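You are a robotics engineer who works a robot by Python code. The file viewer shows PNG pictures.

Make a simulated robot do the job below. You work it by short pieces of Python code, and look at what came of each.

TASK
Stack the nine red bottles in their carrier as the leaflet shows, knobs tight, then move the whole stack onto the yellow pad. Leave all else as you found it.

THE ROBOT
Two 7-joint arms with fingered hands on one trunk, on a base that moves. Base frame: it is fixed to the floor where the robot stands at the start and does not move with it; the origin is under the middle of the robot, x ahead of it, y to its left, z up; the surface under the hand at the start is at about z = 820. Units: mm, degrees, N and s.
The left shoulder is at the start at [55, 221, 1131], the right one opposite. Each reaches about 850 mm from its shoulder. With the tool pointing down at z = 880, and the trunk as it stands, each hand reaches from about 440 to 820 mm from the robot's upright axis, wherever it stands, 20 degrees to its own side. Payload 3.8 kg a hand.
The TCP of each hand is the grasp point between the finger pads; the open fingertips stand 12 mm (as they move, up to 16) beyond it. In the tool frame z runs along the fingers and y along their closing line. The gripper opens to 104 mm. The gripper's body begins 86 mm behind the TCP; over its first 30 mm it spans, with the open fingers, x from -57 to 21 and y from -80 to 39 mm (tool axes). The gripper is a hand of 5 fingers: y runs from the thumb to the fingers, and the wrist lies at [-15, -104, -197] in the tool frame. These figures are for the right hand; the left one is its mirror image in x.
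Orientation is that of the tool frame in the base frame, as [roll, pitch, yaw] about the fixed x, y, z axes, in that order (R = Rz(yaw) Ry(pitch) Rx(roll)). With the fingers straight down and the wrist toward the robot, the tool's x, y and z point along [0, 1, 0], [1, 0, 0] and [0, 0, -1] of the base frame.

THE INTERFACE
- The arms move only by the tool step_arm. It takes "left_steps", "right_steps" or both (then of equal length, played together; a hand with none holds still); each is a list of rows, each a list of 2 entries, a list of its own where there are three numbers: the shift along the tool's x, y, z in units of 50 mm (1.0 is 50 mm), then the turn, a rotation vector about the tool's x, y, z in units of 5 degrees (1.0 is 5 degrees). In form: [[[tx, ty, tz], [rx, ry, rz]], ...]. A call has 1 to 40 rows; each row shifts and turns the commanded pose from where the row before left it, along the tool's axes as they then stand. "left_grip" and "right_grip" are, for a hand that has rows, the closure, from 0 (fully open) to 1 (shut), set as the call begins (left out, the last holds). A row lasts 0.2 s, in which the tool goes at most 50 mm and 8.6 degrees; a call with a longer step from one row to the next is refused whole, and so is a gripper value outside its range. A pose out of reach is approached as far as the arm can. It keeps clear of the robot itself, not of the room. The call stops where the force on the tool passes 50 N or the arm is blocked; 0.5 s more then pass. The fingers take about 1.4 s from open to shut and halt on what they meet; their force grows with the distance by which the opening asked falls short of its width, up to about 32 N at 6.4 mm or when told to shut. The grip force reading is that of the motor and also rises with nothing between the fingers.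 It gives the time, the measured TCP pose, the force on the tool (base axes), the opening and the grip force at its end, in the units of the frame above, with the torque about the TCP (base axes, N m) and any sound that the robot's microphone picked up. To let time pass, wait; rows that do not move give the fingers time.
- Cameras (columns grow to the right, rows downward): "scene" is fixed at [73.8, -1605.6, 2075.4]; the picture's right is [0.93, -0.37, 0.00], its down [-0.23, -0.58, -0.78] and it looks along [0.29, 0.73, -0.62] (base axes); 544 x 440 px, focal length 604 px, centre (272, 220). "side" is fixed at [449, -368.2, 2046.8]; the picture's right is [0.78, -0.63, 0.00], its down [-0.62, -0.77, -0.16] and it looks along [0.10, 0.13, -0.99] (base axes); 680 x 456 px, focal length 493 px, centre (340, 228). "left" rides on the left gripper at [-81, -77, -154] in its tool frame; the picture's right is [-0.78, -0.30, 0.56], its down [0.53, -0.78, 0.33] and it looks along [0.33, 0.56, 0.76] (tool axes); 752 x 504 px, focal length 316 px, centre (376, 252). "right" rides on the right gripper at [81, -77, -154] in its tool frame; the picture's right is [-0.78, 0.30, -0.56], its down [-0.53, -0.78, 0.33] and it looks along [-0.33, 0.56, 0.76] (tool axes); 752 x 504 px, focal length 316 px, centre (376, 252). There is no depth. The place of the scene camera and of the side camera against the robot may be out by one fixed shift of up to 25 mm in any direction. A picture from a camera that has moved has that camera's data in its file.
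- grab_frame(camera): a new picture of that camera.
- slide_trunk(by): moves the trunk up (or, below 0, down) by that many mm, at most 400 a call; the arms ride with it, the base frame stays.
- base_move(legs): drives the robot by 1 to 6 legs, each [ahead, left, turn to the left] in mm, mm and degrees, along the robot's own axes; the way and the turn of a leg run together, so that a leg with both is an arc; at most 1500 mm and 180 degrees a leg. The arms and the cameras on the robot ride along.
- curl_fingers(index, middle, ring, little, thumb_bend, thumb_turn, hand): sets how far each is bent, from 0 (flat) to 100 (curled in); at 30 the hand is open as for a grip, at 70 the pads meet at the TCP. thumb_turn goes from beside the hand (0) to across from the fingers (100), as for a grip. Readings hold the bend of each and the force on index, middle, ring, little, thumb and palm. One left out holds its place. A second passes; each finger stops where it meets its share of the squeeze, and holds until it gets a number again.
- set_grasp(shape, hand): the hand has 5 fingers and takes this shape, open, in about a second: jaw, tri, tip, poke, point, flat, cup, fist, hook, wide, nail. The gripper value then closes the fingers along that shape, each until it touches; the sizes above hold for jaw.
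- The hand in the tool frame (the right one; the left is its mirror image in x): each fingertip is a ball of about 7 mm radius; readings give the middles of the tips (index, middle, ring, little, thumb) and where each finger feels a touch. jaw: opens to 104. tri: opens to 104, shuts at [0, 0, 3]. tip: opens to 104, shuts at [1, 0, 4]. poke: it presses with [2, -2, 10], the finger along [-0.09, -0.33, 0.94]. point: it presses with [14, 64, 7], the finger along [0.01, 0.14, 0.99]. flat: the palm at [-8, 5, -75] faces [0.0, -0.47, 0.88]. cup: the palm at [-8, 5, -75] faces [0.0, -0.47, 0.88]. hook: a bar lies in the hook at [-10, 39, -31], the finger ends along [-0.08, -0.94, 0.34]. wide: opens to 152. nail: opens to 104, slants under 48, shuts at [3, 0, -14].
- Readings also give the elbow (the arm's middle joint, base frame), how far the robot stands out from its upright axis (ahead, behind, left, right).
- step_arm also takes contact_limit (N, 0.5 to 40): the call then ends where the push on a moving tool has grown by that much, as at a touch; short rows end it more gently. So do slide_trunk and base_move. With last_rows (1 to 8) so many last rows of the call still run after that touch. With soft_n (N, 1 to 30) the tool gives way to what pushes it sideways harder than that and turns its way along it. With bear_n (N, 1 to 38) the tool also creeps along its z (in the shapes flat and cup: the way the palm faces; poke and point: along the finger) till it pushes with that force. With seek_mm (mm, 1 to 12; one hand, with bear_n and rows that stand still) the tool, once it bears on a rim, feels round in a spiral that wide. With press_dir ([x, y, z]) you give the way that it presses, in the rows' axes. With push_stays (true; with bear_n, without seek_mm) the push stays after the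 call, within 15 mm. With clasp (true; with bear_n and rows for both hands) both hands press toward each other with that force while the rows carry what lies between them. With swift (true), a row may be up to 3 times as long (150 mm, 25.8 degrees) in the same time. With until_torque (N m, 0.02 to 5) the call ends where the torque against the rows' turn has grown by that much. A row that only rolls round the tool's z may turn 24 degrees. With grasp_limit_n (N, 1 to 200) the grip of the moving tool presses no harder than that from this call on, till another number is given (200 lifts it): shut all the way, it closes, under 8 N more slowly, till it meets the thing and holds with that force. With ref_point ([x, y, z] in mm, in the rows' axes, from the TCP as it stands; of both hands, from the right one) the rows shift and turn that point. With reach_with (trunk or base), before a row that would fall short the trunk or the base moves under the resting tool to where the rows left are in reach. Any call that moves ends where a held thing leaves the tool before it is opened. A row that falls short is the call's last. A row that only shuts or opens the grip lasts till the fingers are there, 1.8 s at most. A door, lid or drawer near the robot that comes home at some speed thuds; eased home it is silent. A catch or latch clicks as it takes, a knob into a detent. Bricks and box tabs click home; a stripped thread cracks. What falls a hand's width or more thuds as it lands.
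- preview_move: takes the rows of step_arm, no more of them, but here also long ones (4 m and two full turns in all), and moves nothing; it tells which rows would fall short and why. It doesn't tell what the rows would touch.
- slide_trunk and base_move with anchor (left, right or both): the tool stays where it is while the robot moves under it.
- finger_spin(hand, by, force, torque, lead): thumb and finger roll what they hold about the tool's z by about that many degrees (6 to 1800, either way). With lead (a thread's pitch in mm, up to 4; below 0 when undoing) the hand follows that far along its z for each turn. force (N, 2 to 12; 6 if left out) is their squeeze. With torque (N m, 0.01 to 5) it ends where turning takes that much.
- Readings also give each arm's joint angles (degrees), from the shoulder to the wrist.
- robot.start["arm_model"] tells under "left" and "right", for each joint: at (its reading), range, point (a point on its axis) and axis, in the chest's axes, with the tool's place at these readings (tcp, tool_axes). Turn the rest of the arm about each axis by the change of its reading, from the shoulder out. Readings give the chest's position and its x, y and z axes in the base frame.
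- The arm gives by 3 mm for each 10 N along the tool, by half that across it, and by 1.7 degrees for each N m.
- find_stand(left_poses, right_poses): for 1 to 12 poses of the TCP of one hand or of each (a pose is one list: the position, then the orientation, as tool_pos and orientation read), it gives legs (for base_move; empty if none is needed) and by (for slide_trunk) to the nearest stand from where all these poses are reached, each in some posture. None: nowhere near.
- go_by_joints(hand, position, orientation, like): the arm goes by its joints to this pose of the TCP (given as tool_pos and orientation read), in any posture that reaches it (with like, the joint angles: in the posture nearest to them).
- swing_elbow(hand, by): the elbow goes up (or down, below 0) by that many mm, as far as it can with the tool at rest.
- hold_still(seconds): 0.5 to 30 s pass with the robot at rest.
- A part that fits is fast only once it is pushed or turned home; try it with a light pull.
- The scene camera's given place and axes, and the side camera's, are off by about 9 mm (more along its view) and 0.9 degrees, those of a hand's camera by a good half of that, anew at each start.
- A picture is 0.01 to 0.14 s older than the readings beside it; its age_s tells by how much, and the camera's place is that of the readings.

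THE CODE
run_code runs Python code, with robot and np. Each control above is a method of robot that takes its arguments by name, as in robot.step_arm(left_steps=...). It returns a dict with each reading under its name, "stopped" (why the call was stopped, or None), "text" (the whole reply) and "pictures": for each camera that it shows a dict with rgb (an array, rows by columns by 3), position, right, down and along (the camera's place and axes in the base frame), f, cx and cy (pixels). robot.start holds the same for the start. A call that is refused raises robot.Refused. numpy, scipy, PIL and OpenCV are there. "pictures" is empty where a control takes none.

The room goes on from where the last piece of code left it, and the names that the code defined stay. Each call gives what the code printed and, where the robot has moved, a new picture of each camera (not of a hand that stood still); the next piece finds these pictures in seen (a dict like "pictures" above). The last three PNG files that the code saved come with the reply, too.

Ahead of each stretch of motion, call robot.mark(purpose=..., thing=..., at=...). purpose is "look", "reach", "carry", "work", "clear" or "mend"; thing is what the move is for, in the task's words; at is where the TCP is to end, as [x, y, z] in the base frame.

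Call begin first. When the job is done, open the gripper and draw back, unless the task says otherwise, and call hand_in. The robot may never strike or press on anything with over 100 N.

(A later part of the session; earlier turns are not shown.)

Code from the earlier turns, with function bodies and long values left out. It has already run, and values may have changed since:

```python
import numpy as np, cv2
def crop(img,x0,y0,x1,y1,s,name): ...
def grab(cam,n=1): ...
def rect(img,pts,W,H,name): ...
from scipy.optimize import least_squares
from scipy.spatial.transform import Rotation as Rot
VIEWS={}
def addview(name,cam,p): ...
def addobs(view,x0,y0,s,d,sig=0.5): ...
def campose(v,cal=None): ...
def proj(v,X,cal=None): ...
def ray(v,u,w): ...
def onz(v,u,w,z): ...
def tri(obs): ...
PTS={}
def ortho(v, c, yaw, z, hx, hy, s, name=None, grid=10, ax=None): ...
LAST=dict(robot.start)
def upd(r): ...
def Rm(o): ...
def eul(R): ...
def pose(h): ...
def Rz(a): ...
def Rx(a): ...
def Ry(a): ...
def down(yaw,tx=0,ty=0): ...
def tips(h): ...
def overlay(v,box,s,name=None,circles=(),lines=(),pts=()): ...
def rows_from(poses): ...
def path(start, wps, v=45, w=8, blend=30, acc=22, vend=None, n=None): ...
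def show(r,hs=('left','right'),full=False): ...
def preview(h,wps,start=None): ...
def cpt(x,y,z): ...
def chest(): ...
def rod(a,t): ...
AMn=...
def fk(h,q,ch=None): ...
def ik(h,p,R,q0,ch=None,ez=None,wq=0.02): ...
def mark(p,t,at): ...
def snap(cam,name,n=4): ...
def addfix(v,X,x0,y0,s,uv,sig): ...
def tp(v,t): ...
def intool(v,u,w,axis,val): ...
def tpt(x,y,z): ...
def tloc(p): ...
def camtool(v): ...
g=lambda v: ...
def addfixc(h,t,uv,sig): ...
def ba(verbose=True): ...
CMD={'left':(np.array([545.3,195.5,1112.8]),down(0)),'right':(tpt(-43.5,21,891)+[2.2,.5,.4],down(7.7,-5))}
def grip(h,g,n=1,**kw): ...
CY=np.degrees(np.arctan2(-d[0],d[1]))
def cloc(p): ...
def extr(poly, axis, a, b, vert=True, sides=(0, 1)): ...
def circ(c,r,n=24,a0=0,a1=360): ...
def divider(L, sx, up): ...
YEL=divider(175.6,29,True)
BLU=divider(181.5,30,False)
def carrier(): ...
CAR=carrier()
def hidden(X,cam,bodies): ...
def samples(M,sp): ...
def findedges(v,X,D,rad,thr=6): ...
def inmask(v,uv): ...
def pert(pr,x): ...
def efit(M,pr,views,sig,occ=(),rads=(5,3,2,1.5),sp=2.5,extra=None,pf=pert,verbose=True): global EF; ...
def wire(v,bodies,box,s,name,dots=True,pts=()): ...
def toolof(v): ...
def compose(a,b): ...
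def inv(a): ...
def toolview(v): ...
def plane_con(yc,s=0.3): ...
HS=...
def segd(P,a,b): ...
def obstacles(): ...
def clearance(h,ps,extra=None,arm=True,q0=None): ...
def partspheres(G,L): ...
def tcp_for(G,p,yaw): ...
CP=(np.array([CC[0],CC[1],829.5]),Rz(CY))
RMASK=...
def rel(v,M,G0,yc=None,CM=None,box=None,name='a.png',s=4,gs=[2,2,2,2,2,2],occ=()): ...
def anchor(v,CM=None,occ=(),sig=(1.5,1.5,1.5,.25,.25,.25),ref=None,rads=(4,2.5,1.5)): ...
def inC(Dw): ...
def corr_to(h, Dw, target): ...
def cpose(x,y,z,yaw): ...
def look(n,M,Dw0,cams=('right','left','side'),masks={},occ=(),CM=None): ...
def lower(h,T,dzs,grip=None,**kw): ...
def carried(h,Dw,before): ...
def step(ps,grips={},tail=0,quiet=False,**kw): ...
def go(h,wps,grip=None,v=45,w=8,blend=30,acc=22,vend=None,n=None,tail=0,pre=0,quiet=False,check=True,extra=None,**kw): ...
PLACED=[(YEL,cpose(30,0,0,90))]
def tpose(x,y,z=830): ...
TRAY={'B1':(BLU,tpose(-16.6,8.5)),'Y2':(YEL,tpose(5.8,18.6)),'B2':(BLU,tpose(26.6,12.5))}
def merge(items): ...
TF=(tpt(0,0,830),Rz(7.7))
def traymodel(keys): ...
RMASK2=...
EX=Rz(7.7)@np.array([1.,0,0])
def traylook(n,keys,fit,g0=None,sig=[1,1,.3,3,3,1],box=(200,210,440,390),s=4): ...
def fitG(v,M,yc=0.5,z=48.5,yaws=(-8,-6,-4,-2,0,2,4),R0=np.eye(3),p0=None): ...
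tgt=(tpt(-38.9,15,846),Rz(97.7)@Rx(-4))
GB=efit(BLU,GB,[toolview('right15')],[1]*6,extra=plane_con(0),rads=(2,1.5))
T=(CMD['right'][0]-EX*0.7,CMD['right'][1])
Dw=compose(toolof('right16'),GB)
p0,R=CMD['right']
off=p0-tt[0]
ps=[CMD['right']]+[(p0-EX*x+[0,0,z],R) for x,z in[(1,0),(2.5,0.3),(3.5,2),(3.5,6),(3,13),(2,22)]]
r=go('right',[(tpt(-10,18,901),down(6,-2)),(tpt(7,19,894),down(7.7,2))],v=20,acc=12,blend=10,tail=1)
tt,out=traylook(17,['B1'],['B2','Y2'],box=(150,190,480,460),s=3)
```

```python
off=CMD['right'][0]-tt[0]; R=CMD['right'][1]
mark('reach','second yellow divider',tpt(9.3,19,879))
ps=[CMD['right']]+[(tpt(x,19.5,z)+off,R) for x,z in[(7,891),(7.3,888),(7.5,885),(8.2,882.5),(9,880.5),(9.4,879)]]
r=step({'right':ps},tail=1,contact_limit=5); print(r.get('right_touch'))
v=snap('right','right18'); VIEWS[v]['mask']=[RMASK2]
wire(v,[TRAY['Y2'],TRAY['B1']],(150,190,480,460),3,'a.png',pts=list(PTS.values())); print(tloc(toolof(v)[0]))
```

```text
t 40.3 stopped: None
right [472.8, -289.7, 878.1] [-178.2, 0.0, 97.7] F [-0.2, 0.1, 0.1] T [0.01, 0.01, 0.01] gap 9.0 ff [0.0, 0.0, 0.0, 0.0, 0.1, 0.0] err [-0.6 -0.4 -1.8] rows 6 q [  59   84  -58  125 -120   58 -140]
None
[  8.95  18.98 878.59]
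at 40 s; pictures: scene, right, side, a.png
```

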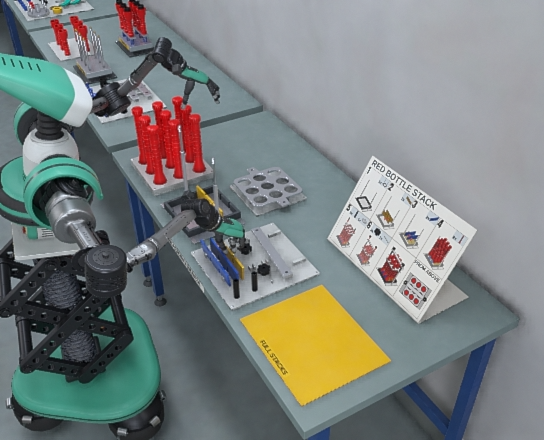

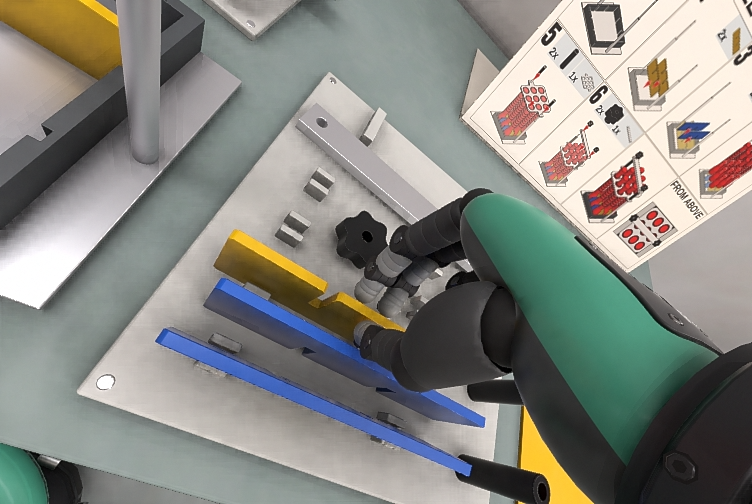

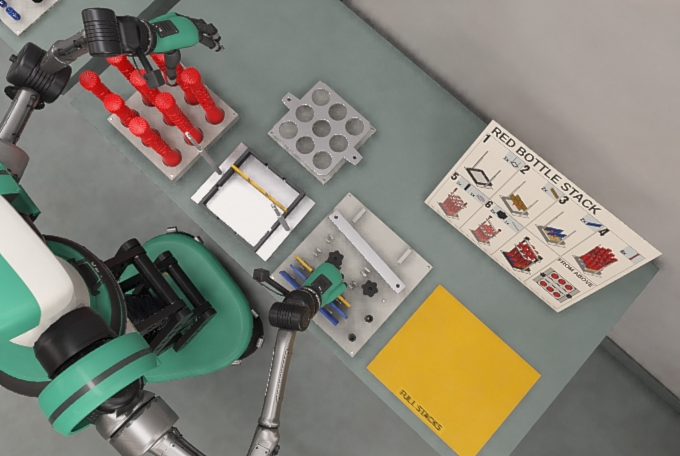

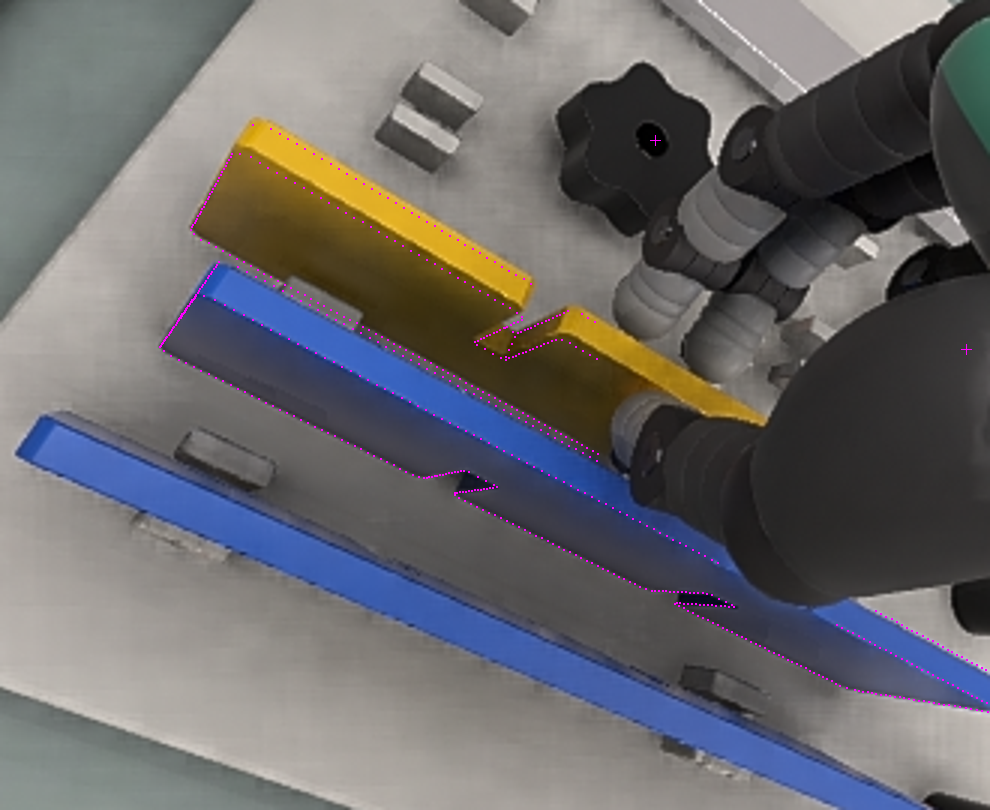

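```python
r=grip('right',1.0); print(r['right_touch'])
mark('carry','second yellow divider, into the near notches',cpt(-30,2,877))
p0,R=CMD['right']
ps=[CMD['right']]+[(p0+EX*x+[0,0,z],R) for x,z in[(0,2),(0,6),(0,12),(1,20),(3,33),(3,50),(1,64)]]
r=step({'right':ps}); print(r['right_touch'])
v=snap('right','right19'); VIEWS[v]['mask']=[RMASK]
G=fitG(v,YEL,0.5)
wire('t_right19',[(YEL,G)],(180,200,500,410),3,'a.png')
```

```text
t 41.4 stopped: None
right [473.1, -289.8, 878.0] [-178.3, 0.0, 97.7] F [0.3, -0.1, 0.4] T [0.0, -0.03, 0.04] gap 0.4 ff [13.9, 15.0, 0.1, 0.1, 28.4, 0.0] err [-0.3 -0.5 -1.9] rows 1 q [  59   83  -58  125 -120   58 -140]
[[7.8, 2.6, 3.9], [-8.3, 2.7, 2.6], None, None, [-0.6, -2.7, 2.1]]
t 43.2 stopped: None
right [472.2, -287.8, 941.9] [-177.9, 0.0, 97.6] F [-0.2, -0.2, -0.8] T [0.0, 0.01, -0.02] gap 0.4 ff [14.6, 14.5, 0.0, 0.0, 29.2, 0.1] err [-2.2  1.3 -2. ] rows 7 q [  65   83  -52  126 -111   66 -143]
[[8.1, 3.0, 3.4], [-8.5, 3.5, 3.3], None, None, [-1.3, -2.8, 2.6]]
G 165 [-0.55 -4.1  47.81] [ 3.8  -1.24  0.17]
at 43 s; pictures: scene, right, side, a.png
```

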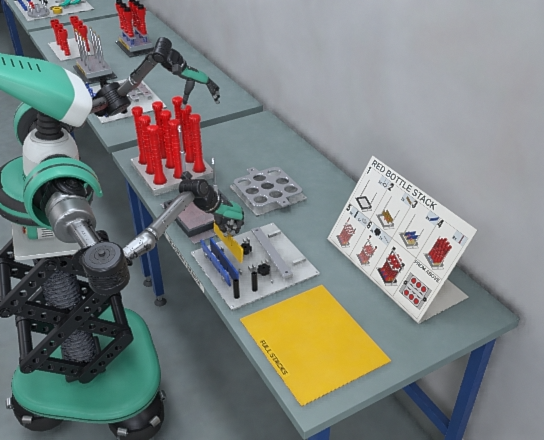

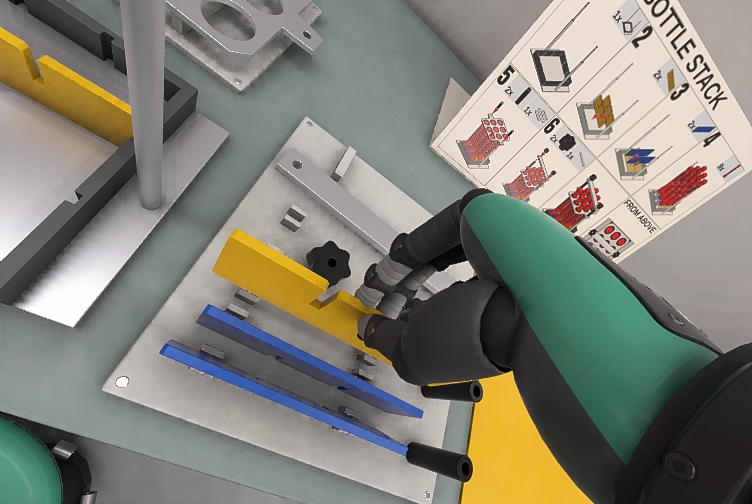

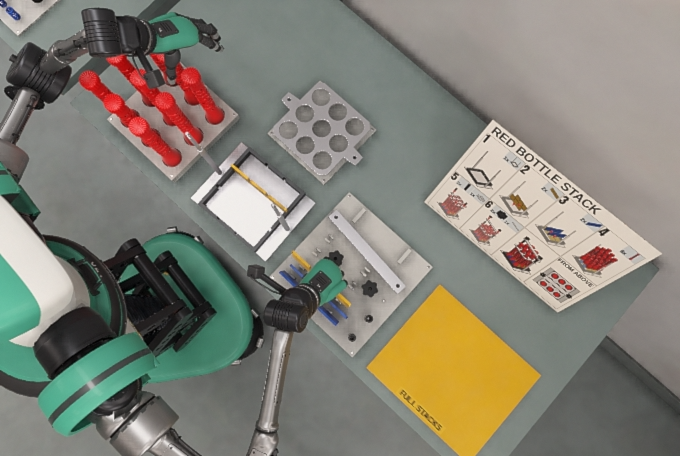

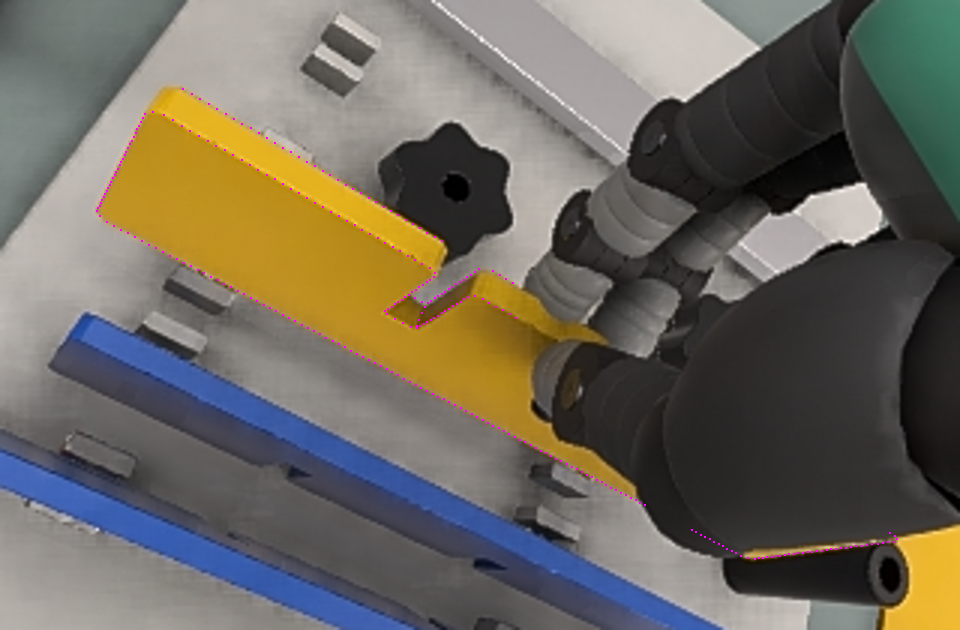

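```python
T=compose(cpose(-30,0,25.6+4,90),inv(G)); print(cloc(T[0]),eul(T[1]))
r=go('right',[(cpt(-73,-175,940),T[1]),(cpt(-72,-20,928),T[1]),(T[0]+[0,0,10],T[1]),T],v=35,blend=30,acc=12,tail=1,extra=partspheres(G,176))
MK={'left':[[(640,395),(752,425),(752,470),(640,420)],[(720,290),(752,250),(752,400),(725,380)]],'side':[[(170,165),(215,178),(235,168),(258,178),(260,208),(215,225),(250,262),(170,265)]]}
def look(n,M,G,cams=('right','left','side'),masks={},CM=None,yc=0.5,L=88,box=None):
    vs=[]; Dw=None
    for c in cams:
        v=snap(c,f'{c}{n}',3); VIEWS[v]['mask']=masks.get(c,[RMASK] if c=='right' else [])
        if c=='right': G=efit(M,G,[toolview(v)],[1]*6,extra=None,rads=(2.5,1.5),verbose=False); Dw=compose(toolof(v),G)
        anchor(v,CM,occ=[(M,Dw)]+PLACED); vs.append(v)
        if c=='right': Dw=compose(toolof(v),G)
    Dw=efit(M,Dw,vs,[1]*6,occ=[(CAR,CP)]+PLACED,rads=(2.5,1.5)); D=inC(Dw)
    print(D[0],eul(D[1]),'ends',[(D[0]+D[1]@[x,0,0]).round(2) for x in(L,-L)])
    return Dw,compose(inv(toolof(vs[0])),Dw)
Dw,G=look(20,YEL,G,masks=MK)
wire('right20',[(CAR,CP),(YEL,Dw)]+PLACED,(150,130,500,440),3,'a.png')
```

```text
[-29.08  -0.47 907.08] [176.19  -1.22 100.82]
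clear {'rodL': (28, 11, 45), 'rodR': (17, 5, 2)}
t 46.1 stopped: None
right [434.4, -26.2, 908.0] [176.1, -1.3, 100.6] F [-0.7, 1.8, -0.7] T [0.0, 0.04, 0.01] gap 0.4 ff [14.7, 14.8, 0.1, 0.0, 29.5, 0.1] err [-1.6  1.1  0.9] rows 12 q [  72   39  -71  131 -145   91 -109]
right20 seen off by [-0.82  0.36  0.33] [ 0.05 -0.37  0.06] n 563
left20 seen off by [1.   0.43 0.57] [ 0.23 -0.2   0.2 ] n 365
side20 seen off by [ 0.25 -0.41  1.55] [ 0.12 -0.27  0.04] n 657
fit [-0.16 -0.02  0.43 -0.03 -0.09 -0.04] n 286 med px 0.18 sd [0.08 0.12 0.23 0.2  0.1  0.06]
[-30.16   1.02  31.82] [ 0.47 -0.5  90.3 ] ends [array([-30.62,  89.01,  32.59]), array([-29.69, -86.98,  31.05])]
at 46 s; pictures: scene, right, side, a.png
```

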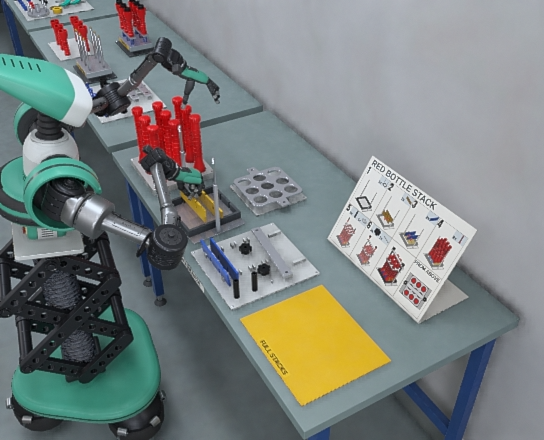

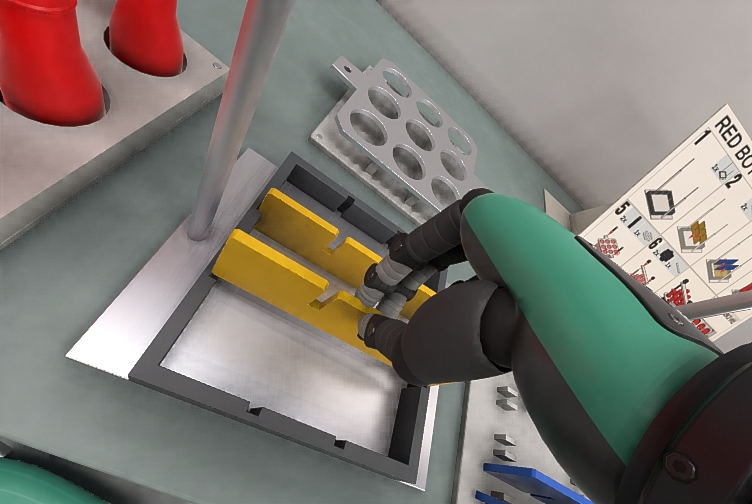

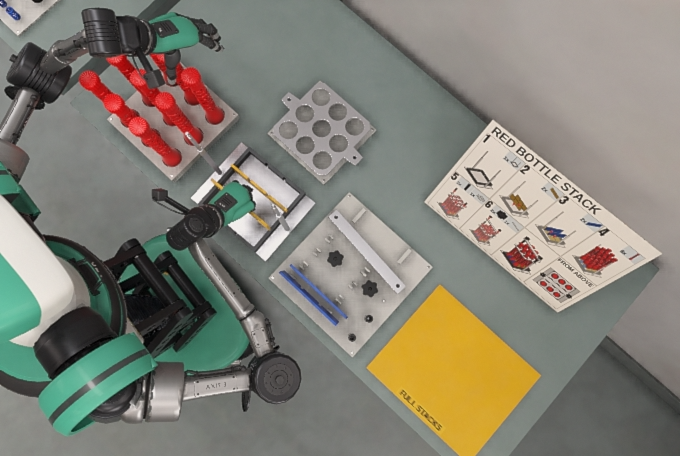

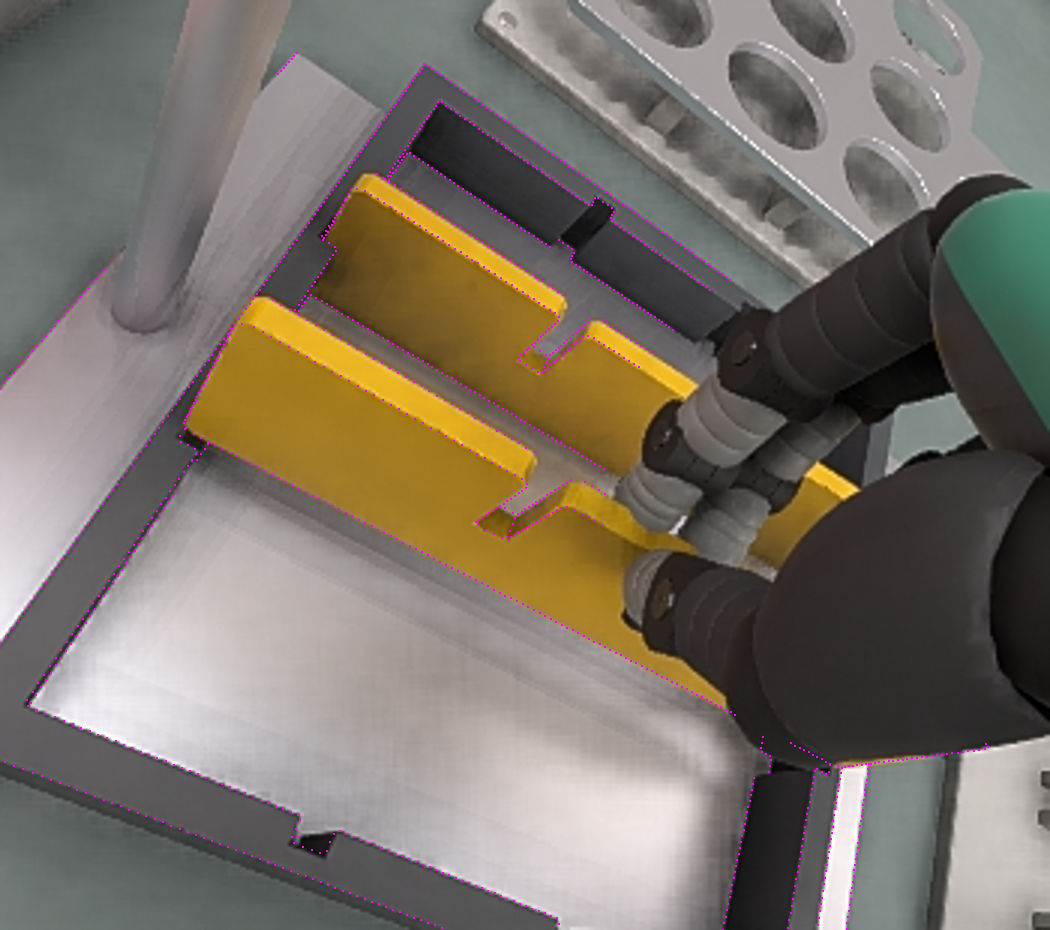

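```python
T=corr_to('right',Dw,cpose(-30,0,31.8,90))
r=lower('right',T,[1.5,3.3,4.8,6,7,8,9.5,12,16,20,24,27.5,29.5,31,32,33],contact_limit=3)
Dw,G=look(21,YEL,G,masks=MK)
```

```text
t 47.7 stopped: stopped in row 6 (right hand): the force on the tool changed by as much as was asked; the commanded pose now lies on the row's line, as far along as the tool got
right [436.5, -26.8, 904.1] [175.5, -1.1, 100.5] F [-0.5, 0.5, -1.3] T [0.02, -0.04, 0.02] gap 0.7 ff [14.8, 14.6, 0.1, 0.0, 29.6, 0.0] err [ 0.6  1.1 30. ] rows 16 q [  71   40  -72  131 -146   90 -108]
right21 seen off by [-0.63  0.9  -0.71] [-0.06 -0.33  0.09] n 564
left21 seen off by [0.89 0.38 0.58] [ 0.22 -0.18  0.2 ] n 371
side21 seen off by [ 0.21 -0.46  1.59] [ 0.13 -0.29  0.07] n 650
fit [-0.41 -0.34  1.05 -0.69 -0.21 -0.38] n 292 med px 0.18 sd [0.08 0.14 0.24 0.21 0.1  0.07]
[-28.66   0.11  26.31] [ 0.16 -0.65 89.82] ends [array([-28.39,  88.1 ,  27.31]), array([-28.93, -87.89,  25.31])]
at 48 s; pictures: scene, right, side
```

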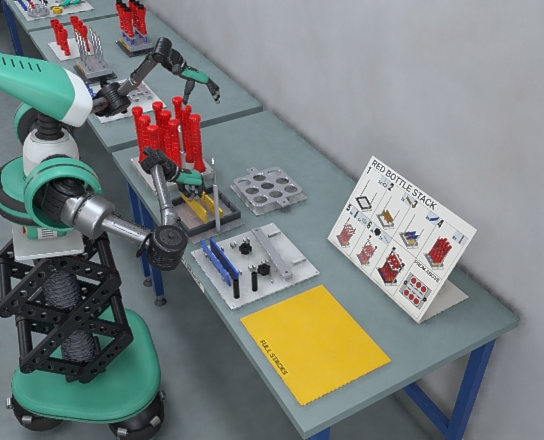

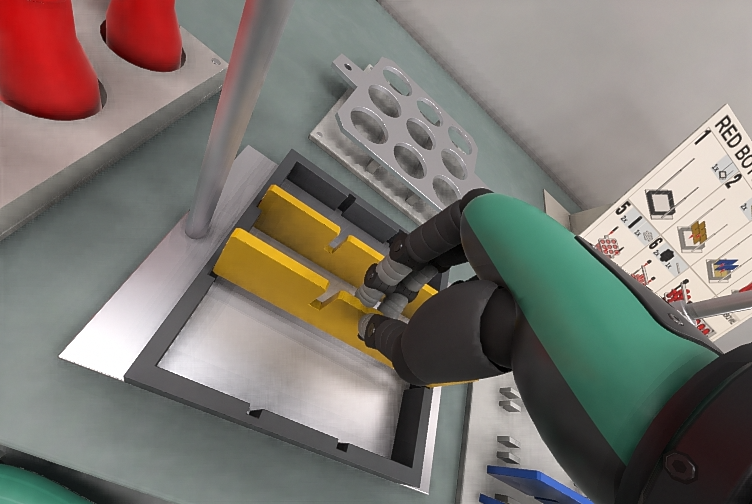

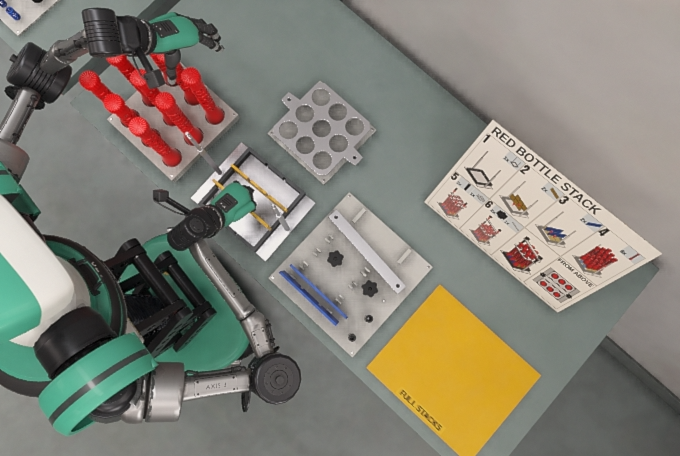

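```python
T=corr_to('right',Dw,compose(cpose(-30,0,26.3,90),(np.zeros(3),Ry(-0.3))))
r=lower('right',T,[-0.3,0,0.7,1.7,2.7,4,6.5,10,14,18,22,24.3,25.7,26.7,27.7],contact_limit=3)
Dw,G=look(22,YEL,G,masks=MK)
```

```text
t 49.8 stopped: stopped in row 8 (right hand): the force on the tool changed by as much as was asked; the commanded pose now lies on the row's line, as far along as the tool got
right [433.8, -26.1, 898.6] [175.4, -0.4, 100.6] F [-0.1, 2.2, 1.1] T [-0.03, -0.04, 0.0] gap 0.7 ff [14.6, 15.7, 0.0, 0.0, 29.5, 0.0] err [-0.6  1.9 22.2] rows 15 q [  71   39  -73  132 -148   90 -108]
right22 seen off by [-0.1  0.1 -0.7] [ 0.01 -0.4   0.13] n 558
left22 seen off by [0.9  0.88 0.28] [ 0.23 -0.13  0.29] n 367
side22 seen off by [ 0.26 -0.44  1.54] [ 0.13 -0.27  0.08] n 650
fit [-0.16 -0.27  0.52 -0.57 -0.12 -0.28] n 293 med px 0.18 sd [0.08 0.12 0.23 0.2  0.1  0.07]
[-30.28  -0.54  21.94] [-0.79  1.69 90.16] ends [array([-30.52,  87.42,  19.33]), array([-30.04, -88.5 ,  24.54])]
at 50 s; pictures: scene, right, side
```

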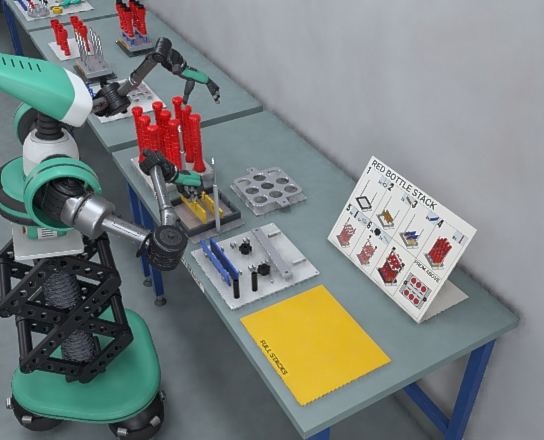

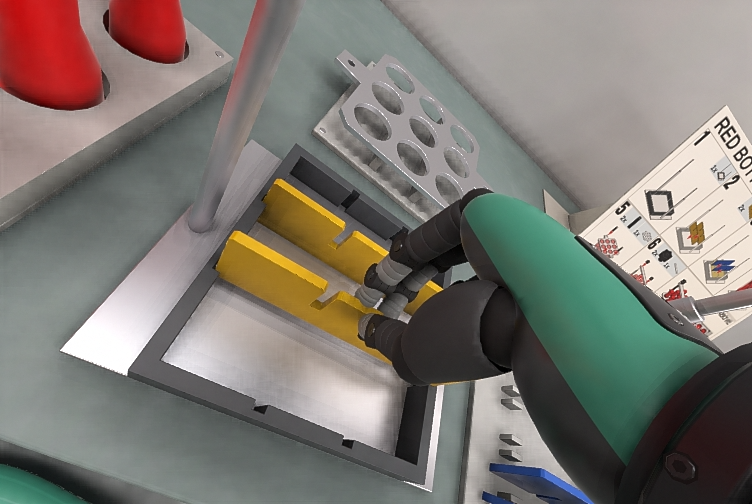

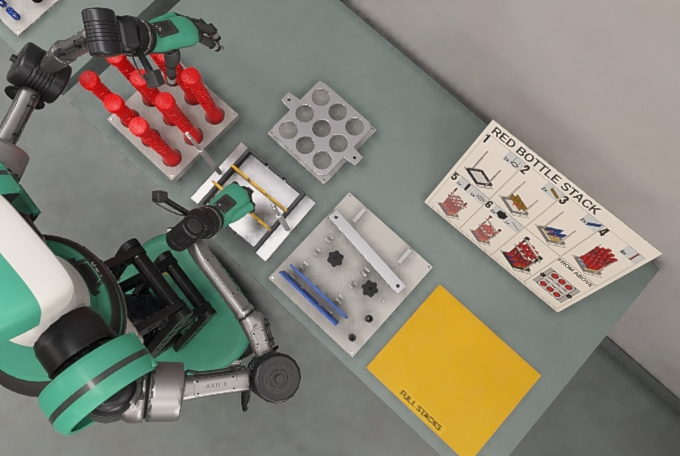

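```python
T=corr_to('right',Dw,compose(cpose(-30.1,0.4,22,90),(np.zeros(3),Ry(0.3)@Rx(-0.3))))
r=lower('right',T,[0,0.7,2,4,7,11,15,18.5,20.5,22,23,24],contact_limit=4)
Dw,G=look(23,YEL,G,masks=MK)
```

```text
t 51.5 stopped: stopped in row 6 (right hand): the force on the tool changed by as much as was asked; the commanded pose now lies on the row's line, as far along as the tool got
right [434.5, -24.9, 898.0] [176.0, -2.1, 100.4] F [-1.1, 4.2, 1.2] T [-0.07, 0.02, 0.09] gap 0.8 ff [13.9, 16.4, 0.0, 0.0, 30.0, 0.0] err [-0.5  3.2 23.4] rows 12 q [  70   40  -72  131 -146   89 -108]
right23 seen off by [-0.04 -0.15 -0.55] [-0.15 -0.37  0.03] n 567
left23 seen off by [0.96 0.97 0.31] [ 0.21 -0.12  0.29] n 363
side23 seen off by [ 0.3  -0.36  1.26] [ 0.19 -0.28  0.08] n 647
fit [-0.08 -0.17  0.32 -0.36 -0.07 -0.15] n 288 med px 0.19 sd [0.08 0.12 0.24 0.2  0.1  0.06]
[-30.29  -0.99  21.2 ] [-0.03  2.31 90.16] ends [array([-30.53,  86.93,  17.66]), array([-30.04, -88.92,  24.74])]
at 51 s; pictures: scene, side
```

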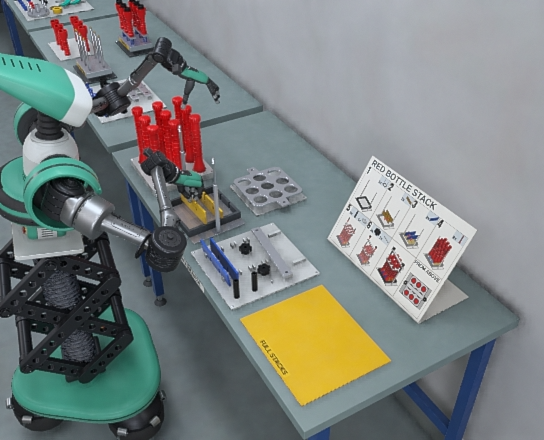

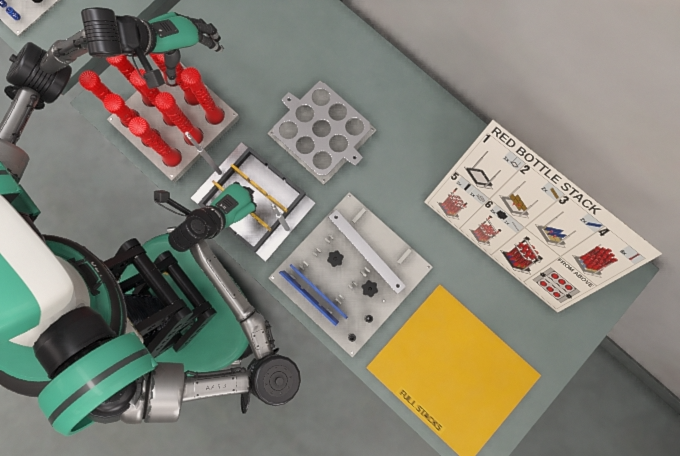

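```python
p0,R=CMD['right']; ax=Dw[1][:,1]
mark('mend','second yellow divider',p0+[0,0,3])
T=(p0+[0,0,3.2],Rot.from_rotvec(ax*np.radians(-1.6)).as_matrix()@R)
r=go('right',[T],v=2,w=1,acc=1.5,tail=1)
Dw,G=look(24,YEL,G,masks=MK)
wire('right24',[(CAR,CP),(YEL,Dw)]+PLACED,(190,210,500,420),4,'a.png')
```

```text
clear {'rodR': (43, 2, 5)}
t 52.3 stopped: None
right [434.5, -26.7, 900.2] [175.9, -3.0, 100.4] F [-0.8, 2.4, 1.8] T [0.0, -0.02, 0.05] gap 0.8 ff [14.3, 15.7, 0.1, 0.0, 30.1, 0.0] err [-0.5  1.4 -1. ] rows 3 q [  70   41  -72  132 -146   88 -108]
right24 seen off by [ 0.03 -0.14 -0.62] [-0.   -0.38  0.08] n 563
left24 seen off by [0.93 0.91 0.03] [ 0.24 -0.11  0.29] n 369
side24 seen off by [ 0.23 -0.35  1.26] [ 0.18 -0.3   0.06] n 650
fit [-0.48 -0.26  1.15 -0.45 -0.25 -0.32] n 287 med px 0.19 sd [0.07 0.1  0.21 0.17 0.1  0.05]
[-29.88  -0.9   23.9 ] [-0.    0.83 89.77] ends [array([-29.53,  87.09,  22.62]), array([-30.23, -88.89,  25.18])]
at 52 s; pictures: scene, side, a.png
```

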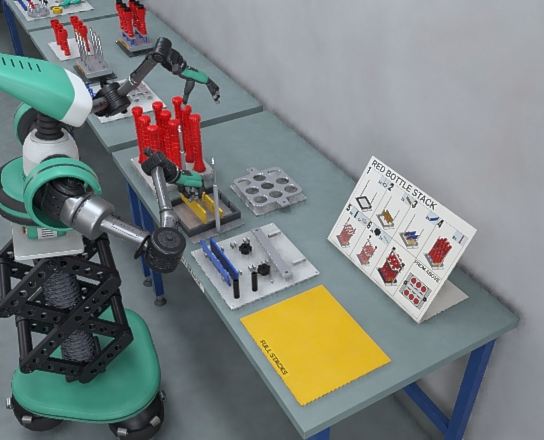

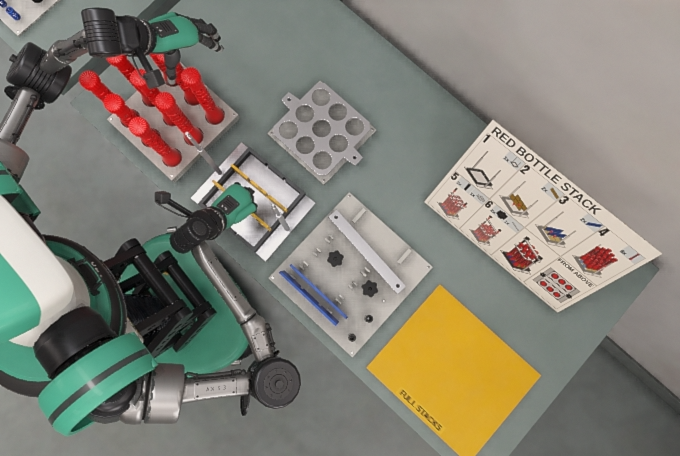

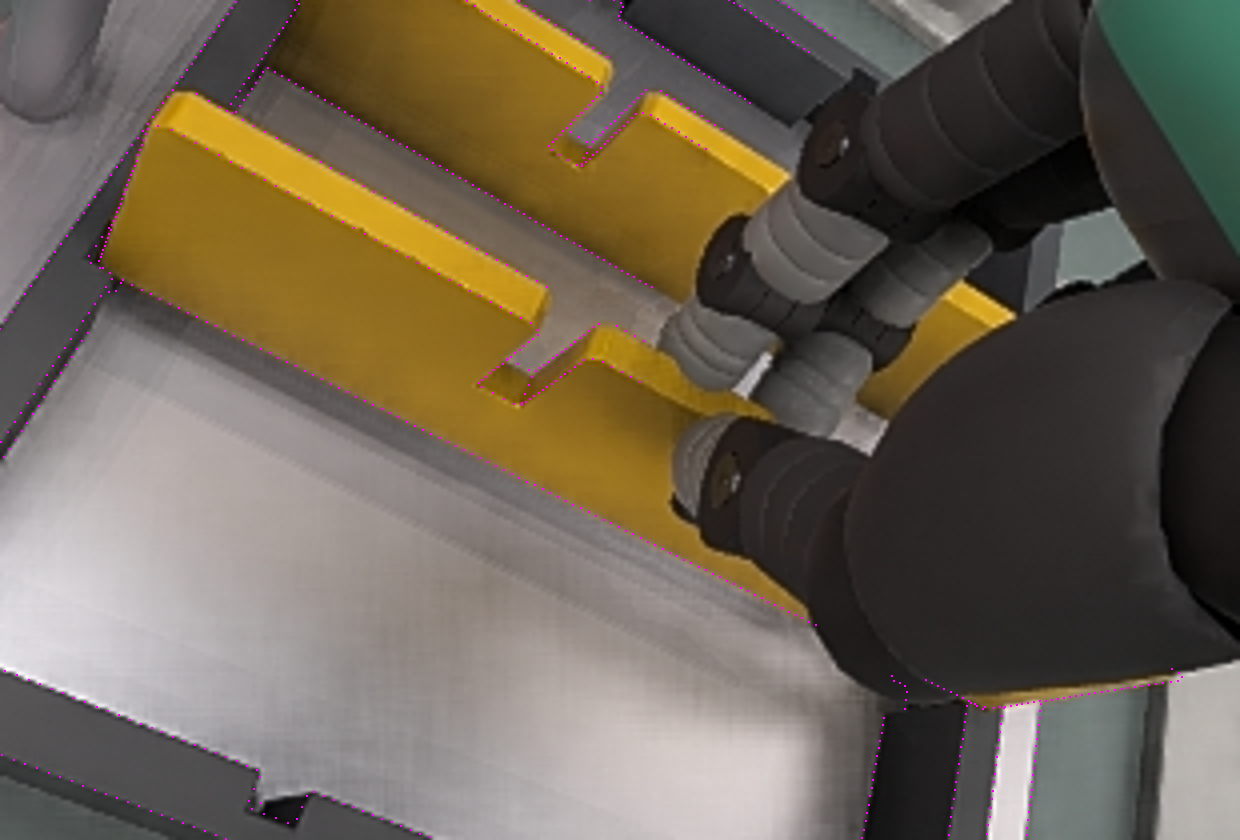

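```python
p0,R=CMD['right']; CX=Rz(CY)@np.array([1.,0,0]); CYv=Rz(CY)@np.array([0,1.,0])
ps=[CMD['right']]+[(p0+CYv*y+CX*0.1-[0,0,z],Rz(0.2)@R) for y,z in[(1.2,-0.2),(2.1,0),(2.2,0.7),(2.1,2),(2,4),(2,7),(2,11),(2,15),(2,19),(2,22),(2,23.8),(2,25),(2,26)]]
r=step({'right':ps},contact_limit=5)
Dw,G=look(25,YEL,G,masks=MK)
```

```text
t 55.3 stopped: stopped in row 12 (right hand): the force on the tool changed by as much as was asked; the commanded pose now lies on the row's line, as far along as the tool got
right [435.6, -26.4, 877.3] [175.9, -3.0, 100.4] F [0.1, 0.1, 1.5] T [-0.04, 0.01, -0.02] gap 0.8 ff [14.5, 15.5, 0.1, 0.0, 30.1, 0.0] err [ 0.8 -0.3  2.1] rows 13 q [  68   41  -74  131 -149   86 -107]
right25 seen off by [0.44 1.03 0.01] [ 0.04 -0.41  0.07] n 573
left25 seen off by [ 0.87  0.86 -0.02] [ 0.28 -0.19  0.29] n 371
side25 seen off by [ 0.32 -0.37  1.35] [ 0.16 -0.25  0.07] n 650
fit [-0.08  0.17  0.11  0.22 -0.02  0.05] n 262 med px 0.21 sd [0.08 0.17 0.22 0.24 0.1  0.07]
[-29.78   1.34   0.14] [ 0.34 -0.87 90.28] ends [array([-30.21,  89.33,   1.48]), array([-29.35, -86.65,  -1.2 ])]
at 55 s; pictures: scene, right, side
```

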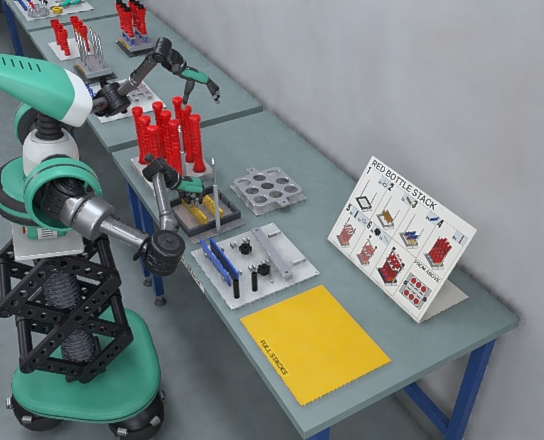

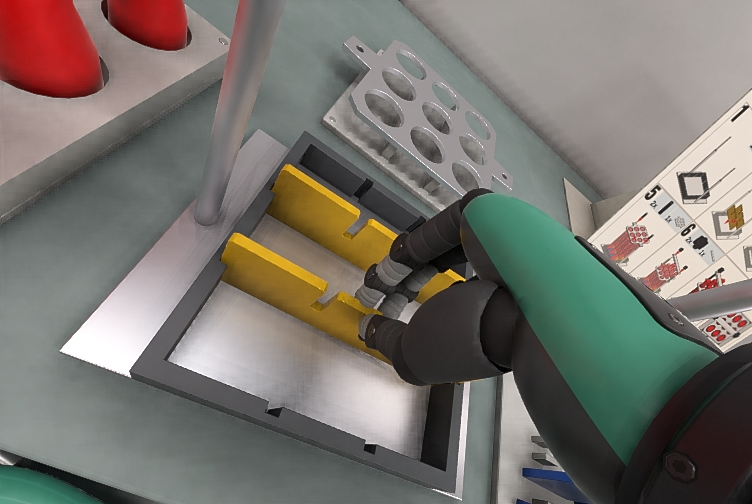

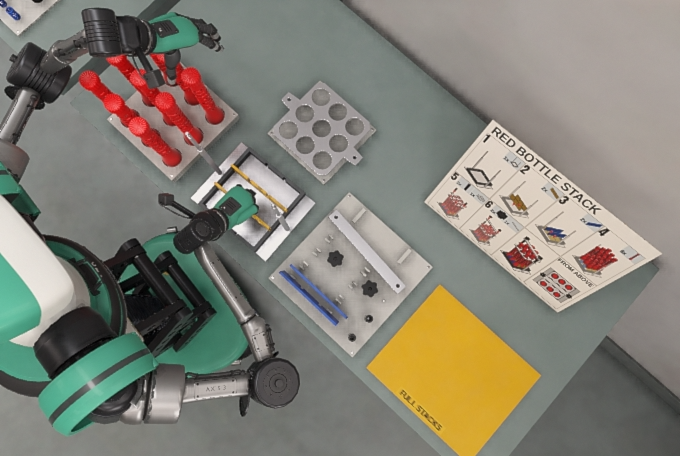

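```python
PLACED.append((YEL,cpose(-30,0.3,0,90)))
def chest_at(dx,dy,dh,dz):
    cp,cR=chest(); return Rz(dh)@cp+[dx,dy,dz],Rz(dh)@cR
def margin(h,q): m=AMn[h]['rng']; return np.minimum(q-m[:,0],m[:,1]-q)
def ikm(h,p,R,q0,ch=None):
    m=AMn[h]
    def res(q):
        a,B,J,_=fk(h,q,ch); return np.concatenate([(a-p),np.degrees(Rot.from_matrix(B.T@R).as_rotvec())*3,(q-q0)*0.0005,np.maximum(0,20-margin(h,q))*0.02])
    s=least_squares(res,np.clip(q0,m['rng'][:,0]+.1,m['rng'][:,1]-.1),bounds=(m['rng'][:,0],m['rng'][:,1]))
    return s.x,np.linalg.norm(s.fun[:6])
def statcl(h,p,R,q,ch=None):
    S=HS.copy()
    if h=='left': S[:,0]*=-1
    J=fk(h,q,ch)[2]; P=np.vstack([p+S[:,:3]@R.T,[J[5]+(J[3]-J[5])*u for u in np.linspace(0,1,10)]]); rr=np.concatenate([S[:,3],[36]*10])
    return min((round(float((segd(P,a,b)-rr-r).min())),n,int((segd(P,a,b)-rr-r).argmin())) for n,a,b,r in obstacles())
qn=np.array(LAST['right_joint angles'])
for name,yaw,ty,base,q0 in [('CW',CY-90,30,(0,0,0,0),qn+[0,0,0,0,0,0,90]),('CW',CY-90,30,(0,0,0,120),qn+[0,0,0,0,0,0,90]),('CW',CY-90,30,(0,0,0,230),qn+[0,0,0,0,0,0,90]),('CW',CY-90,40,(0,0,0,230),qn+[0,0,0,0,0,0,90]),('CCW',CY+90,-30,(0,0,25,0),qn),('CCW',CY+90,-30,(0,0,0,0),qn+[0,0,0,0,180,-170,70])]:
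    ch=chest_at(*base); print(name,ty,base)
    for lab,p,R,qq in[('pick',tpt(-16,8,876),down(7.7,0,ty),q0*[1,1,1,1,1,1,0]+[0,0,0,0,0,0,-140 if q0[5]>0 else 40]),('y+',cpt(-5,29,876),down(yaw,0,ty),q0),('y-',cpt(-5,-29,876),down(yaw,0,ty),q0)]:
        q,e=ikm('right',p,R,qq,ch); print('  ',lab,q.round(0),round(e,1),margin('right',q).min().round(0),fk('right',q,ch)[2][3].round(0),statcl('right',p,R,q,ch))
```

```text
CW 30 (0, 0, 0, 0)
   pick [ 123.   97. -128.  116.  -74.   37. -171.] 0.0 1.0 [  51. -514. 1109.] (148, 'rodR', 0)
   y+ [ 119.   -2. -121.  106. -102.   95.   14.] 0.0 20.0 [ 333. -188. 1218.] (-21, 'rodL', 13)
   y- [ 119.   10. -122.  114. -108.   95.   13.] 0.0 20.0 [ 335. -246. 1217.] (30, 'rodR', 2)
CW 30 (0, 0, 0, 120)
   pick [  -6.   72.   -9.  107.  -90.   32. -172.] 8.5 0.0 [  59. -498. 1154.] (148, 'rodR', 0)
   y+ [  98.   -3. -125.   95. -119.   95.   17.] 0.0 20.0 [ 345. -180. 1230.] (-21, 'rodL', 13)
   y- [  98.    8. -126.  103. -125.   95.   15.] 0.0 20.0 [ 347. -237. 1231.] (30, 'rodR', 2)
CW 30 (0, 0, 0, 230)
   pick [  84.   67. -130.   87. -146.  -15.  -98.] 0.0 17.0 [ 178. -483. 1308.] (148, 'rodR', 0)
   y+ [  74.   -2. -121.   77. -140.   95.   10.] 0.0 20.0 [ 312. -184. 1224.] (-21, 'rodL', 13)
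   y- [  76.    8. -121.   85. -144.   94.   10.] 0.0 20.0 [ 317. -236. 1231.] (30, 'rodR', 2)
CW 40 (0, 0, 0, 230)
   pick [  80.   64. -130.   79. -147.  -29.  -90.] 0.0 17.0 [ 188. -475. 1295.] (148, 'rodR', 0)
   y+ [  74.   -5. -127.   78. -145.   96.   21.] 0.0 18.0 [ 309. -174. 1223.] (7, 'rodL', 13)
   y- [  78.    4. -130.   86. -147.   93.   23.] 0.0 17.0 [ 321. -219. 1237.] (32, 'rodR', 2)
CCW -30 (0, 0, 25, 0)
   pick [  48.  121.  -66.  144. -140.   63. -118.] 28.8 0.0 [ 193. -447. 1237.] (98, 'rodR', 7)
   y+ [ 135.   77. -147.  143. -142.   35. -172.] 22.6 0.0 [ 334. -399. 1158.] (30, 'rodL', 2)
   y- [   3.  123.  -22.  140. -151.    3. -159.] 0.0 4.0 [ 290. -387. 1276.] (14, 'rodR', 10)
CCW -30 (0, 0, 0, 0)
   pick [ 66.  76. -72. 136.  28. -84.  46.] 0.0 8.0 [ 142. -498. 1086.] (98, 'rodR', 7)
   y+ [ 57.  42. -60. 121.  64. -58. -44.] 0.0 23.0 [ 240. -398.  986.] (30, 'rodL', 2)
   y- [ 55.  51. -56. 121.  73. -55. -53.] 0.0 23.0 [ 212. -435. 1004.] (14, 'rodR', 10)
at 55 s; pictures: none, as the robot has not moved
```

```python
def scan(h,p,R,ch,n=13):
    # all elbow swivels: solve with the elbow pulled to given points on its circle
    m=AMn[h]; J=fk(h,m['at'],ch)[2]; S=J[1]; a,B,J0,_=fk(h,m['at'],ch); wl=B.T@(J0[5]-a); W=p+R@wl
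    l1=np.linalg.norm(J0[3]-J0[1]); l2=np.linalg.norm(J0[5]-J0[3]); d=np.linalg.norm(W-S); u=(W-S)/d
    x=(l1**2-l2**2+d*d)/(2*d); rr=np.sqrt(max(l1*l1-x*x,1)); e1=np.array([0,0,-1.])+u*u[2]; e1/=np.linalg.norm(e1); e2=np.cross(e1,u)*(1 if h=='left' else -1)*-1
    out=[]; q=np.array([50,40,-50,110,-140,80,-110.]) if h=='right' else m['at'].copy()
    for sw in np.linspace(20,120,n):
        E=S+u*x+rr*(e1*np.cos(np.radians(sw))+e2*np.sin(np.radians(sw)))
        def res(q):
            a,B,J,_=fk(h,q,ch); return np.concatenate([a-p,np.degrees(Rot.from_matrix(B.T@R).as_rotvec())*3,(J[3]-E)*.05])
        q=least_squares(res,q).x; qq=q.copy()
        if qq[5]<0: qq+=[0,0,0,0,180,-2*qq[5],180]
        out.append((int(sw),((qq+180)%360-180).round(0).astype(int).tolist(),int(fk(h,q,ch)[2][3][2]),int(fk(h,q,ch)[2][3][1])))
    return out
for dz in(0,200):
    ch=chest_at(0,0,0,dz)
    for lab,p,R in[('tray0',tpt(-40,8,960),down(7.7)),('pick',tpt(-16,8,876),down(7.7,0,-30)),('y-',cpt(-5,-29,876),down(CY+90,0,-30))]:
        print(dz,lab)
        for o in scan('right',p,R,ch,6): print('    ',o)
```

```text
0 tray0
     (20, [22, 26, 18, 135, -141, 113, -177], 885, -358)
     (40, [15, 45, 17, 135, -128, 100, -164], 932, -432)
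     (60, [5, 63, 19, 135, -118, 85, -155], 1005, -485)
     (80, [-27, 80, 44, 135, -110, 69, -148], 1093, -512)
     (100, [-136, 77, 147, 135, -103, 53, -142], 1188, -509)
     (120, [-158, 59, 162, 135, -96, 35, -138], 1276, -476)
0 pick
     (20, [9, 19, -3, 136, 174, 96, 170], 855, -316)
     (40, [12, 38, -10, 136, -175, 96, -173], 901, -399)
     (60, [19, 57, -21, 136, -164, 92, -156], 971, -460)
     (80, [46, 73, -51, 136, -154, 86, -139], 1057, -494)
     (100, [118, 74, -126, 136, -147, 77, -124], 1148, -495)
     (120, [147, 58, -158, 136, -142, 67, -109], 1234, -463)
0 y-
     (20, [25, 16, -17, 121, -129, 90, 108], 866, -293)
     (40, [33, 33, -29, 121, -118, 76, 118], 909, -367)
     (60, [47, 47, -47, 121, -110, 61, 125], 975, -421)
     (80, [73, 56, -75, 121, -102, 45, 130], 1056, -448)
     (100, [106, 55, -111, 121, -93, 29, 134], 1142, -445)
     (120, [129, 45, -137, 121, -79, 12, 131], 1223, -413)
200 tray0
     (20, [-5, 14, 16, 125, -154, 77, 168], 1051, -300)
     (40, [-10, 32, 10, 125, -147, 69, -176], 1090, -381)
     (60, [-13, 51, 4, 125, -143, 59, -161], 1149, -448)
     (80, [-13, 69, -3, 125, -142, 49, -145], 1222, -493)
     (100, [27, 87, -50, 125, -145, 39, -125], 1299, -511)
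     (120, [144, 73, -175, 125, -155, 30, -100], 1372, -500)
200 pick
     (20, [-6, 17, -8, 113, 162, 61, -177], 1052, -302)
     (40, [-1, 34, -20, 113, 167, 65, -160], 1082, -375)
     (60, [10, 49, -37, 113, 172, 68, -143], 1127, -430)
     (80, [34, 60, -66, 113, 178, 69, -126], 1183, -461)
     (100, [70, 61, -108, 113, -175, 68, -110], 1242, -463)
     (120, [96, 51, -140, 113, -170, 66, -93], 1298, -437)
200 y-
     (20, [11, 16, -21, 100, -130, 64, 86], 1048, -290)
     (40, [20, 30, -36, 100, -122, 52, 96], 1078, -351)
     (60, [34, 41, -57, 100, -115, 39, 105], 1123, -394)
     (80, [55, 46, -83, 100, -109, 26, 115], 1178, -413)
     (100, [78, 44, -112, 100, -110, 12, 131], 1237, -406)
     (120, [95, 35, -135, 100, 141, 4, -106], 1293, -373)
at 55 s; pictures: none, as the robot has not moved
```

```python
mark('clear','second yellow divider',CMD['right'][0]+[0,0,160])
r=grip('right',0.91)
r=upd(robot.slide_trunk(by=160,anchor='left')); show(r); print(r['chest position'],r['chest axes'],r['trunk travel left (down, up)'],r['right_joint angles'],r['left_joint angles'],r['right_elbow'])
CMD['right']=pose('right'); 
snap('side','side26'); snap('right','right26'); VIEWS['right26']['mask']=[RMASK2]
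anchor('right26',occ=PLACED)
for M,q in PLACED:
    o=efit(M,q,['right26'],[1,1,1,1,1,1],occ=[(CAR,CP)]+[x for x in PLACED if x[1] is not q],rads=(2,1.5),verbose=False); D=inC(o); print(D[0],eul(D[1]))
```

```text
t 56.6 stopped: None
right [434.3, -24.1, 875.7] [176.0, -3.1, 100.4] F [1.2, -0.5, 0.4] T [0.0, -0.02, 0.0] gap 10.0 ff [0.0, 0.1, 0.0, 0.0, 0.0, 0.0] err [-0.5  2.  -1.6] rows 1 q [  68   41  -74  131 -149   86 -107]
t 59.6 stopped: None
left [544.8, 196.9, 1112.9] [-179.9, -0.1, 90.0] F [0.0, -0.3, 0.5] T [0.03, 0.01, 0.01] gap 103.7 ff [0.0, 0.1, 0.1, 0.0, 0.0, 0.0]
right [434.8, -25.4, 1036.4] [176.0, -3.1, 100.4] F [-0.3, -0.6, 0.3] T [0.01, 0.04, 0.04] gap 10.1 ff [0.0, 0.0, 0.0, 0.1, 0.0, 0.1]
[-24.5, 0.3, 1300.3] [[0.9998, 0.0, -0.0211], [0.0, 1.0, 0.0], [0.0211, 0.0, 0.9998]] [-371.0, 86.0] [70.4, 41.0, -82.8, 122.9, -145.0, 77.0, -105.2] [56.3, 44.9, -44.9, 104.9, 44.2, -86.0, 41.8] [240.8, -390.5, 1217.4]
right26 seen off by [0.   1.27 0.23] [ 0.18 -0.5   0.09] n 679
[29.85 -0.17 -0.13] [-0.06 -0.05 90.17]
[-29.96   0.73  -0.09] [ 0.1  -0.05 89.97]
at 60 s; pictures: scene, right, side
```

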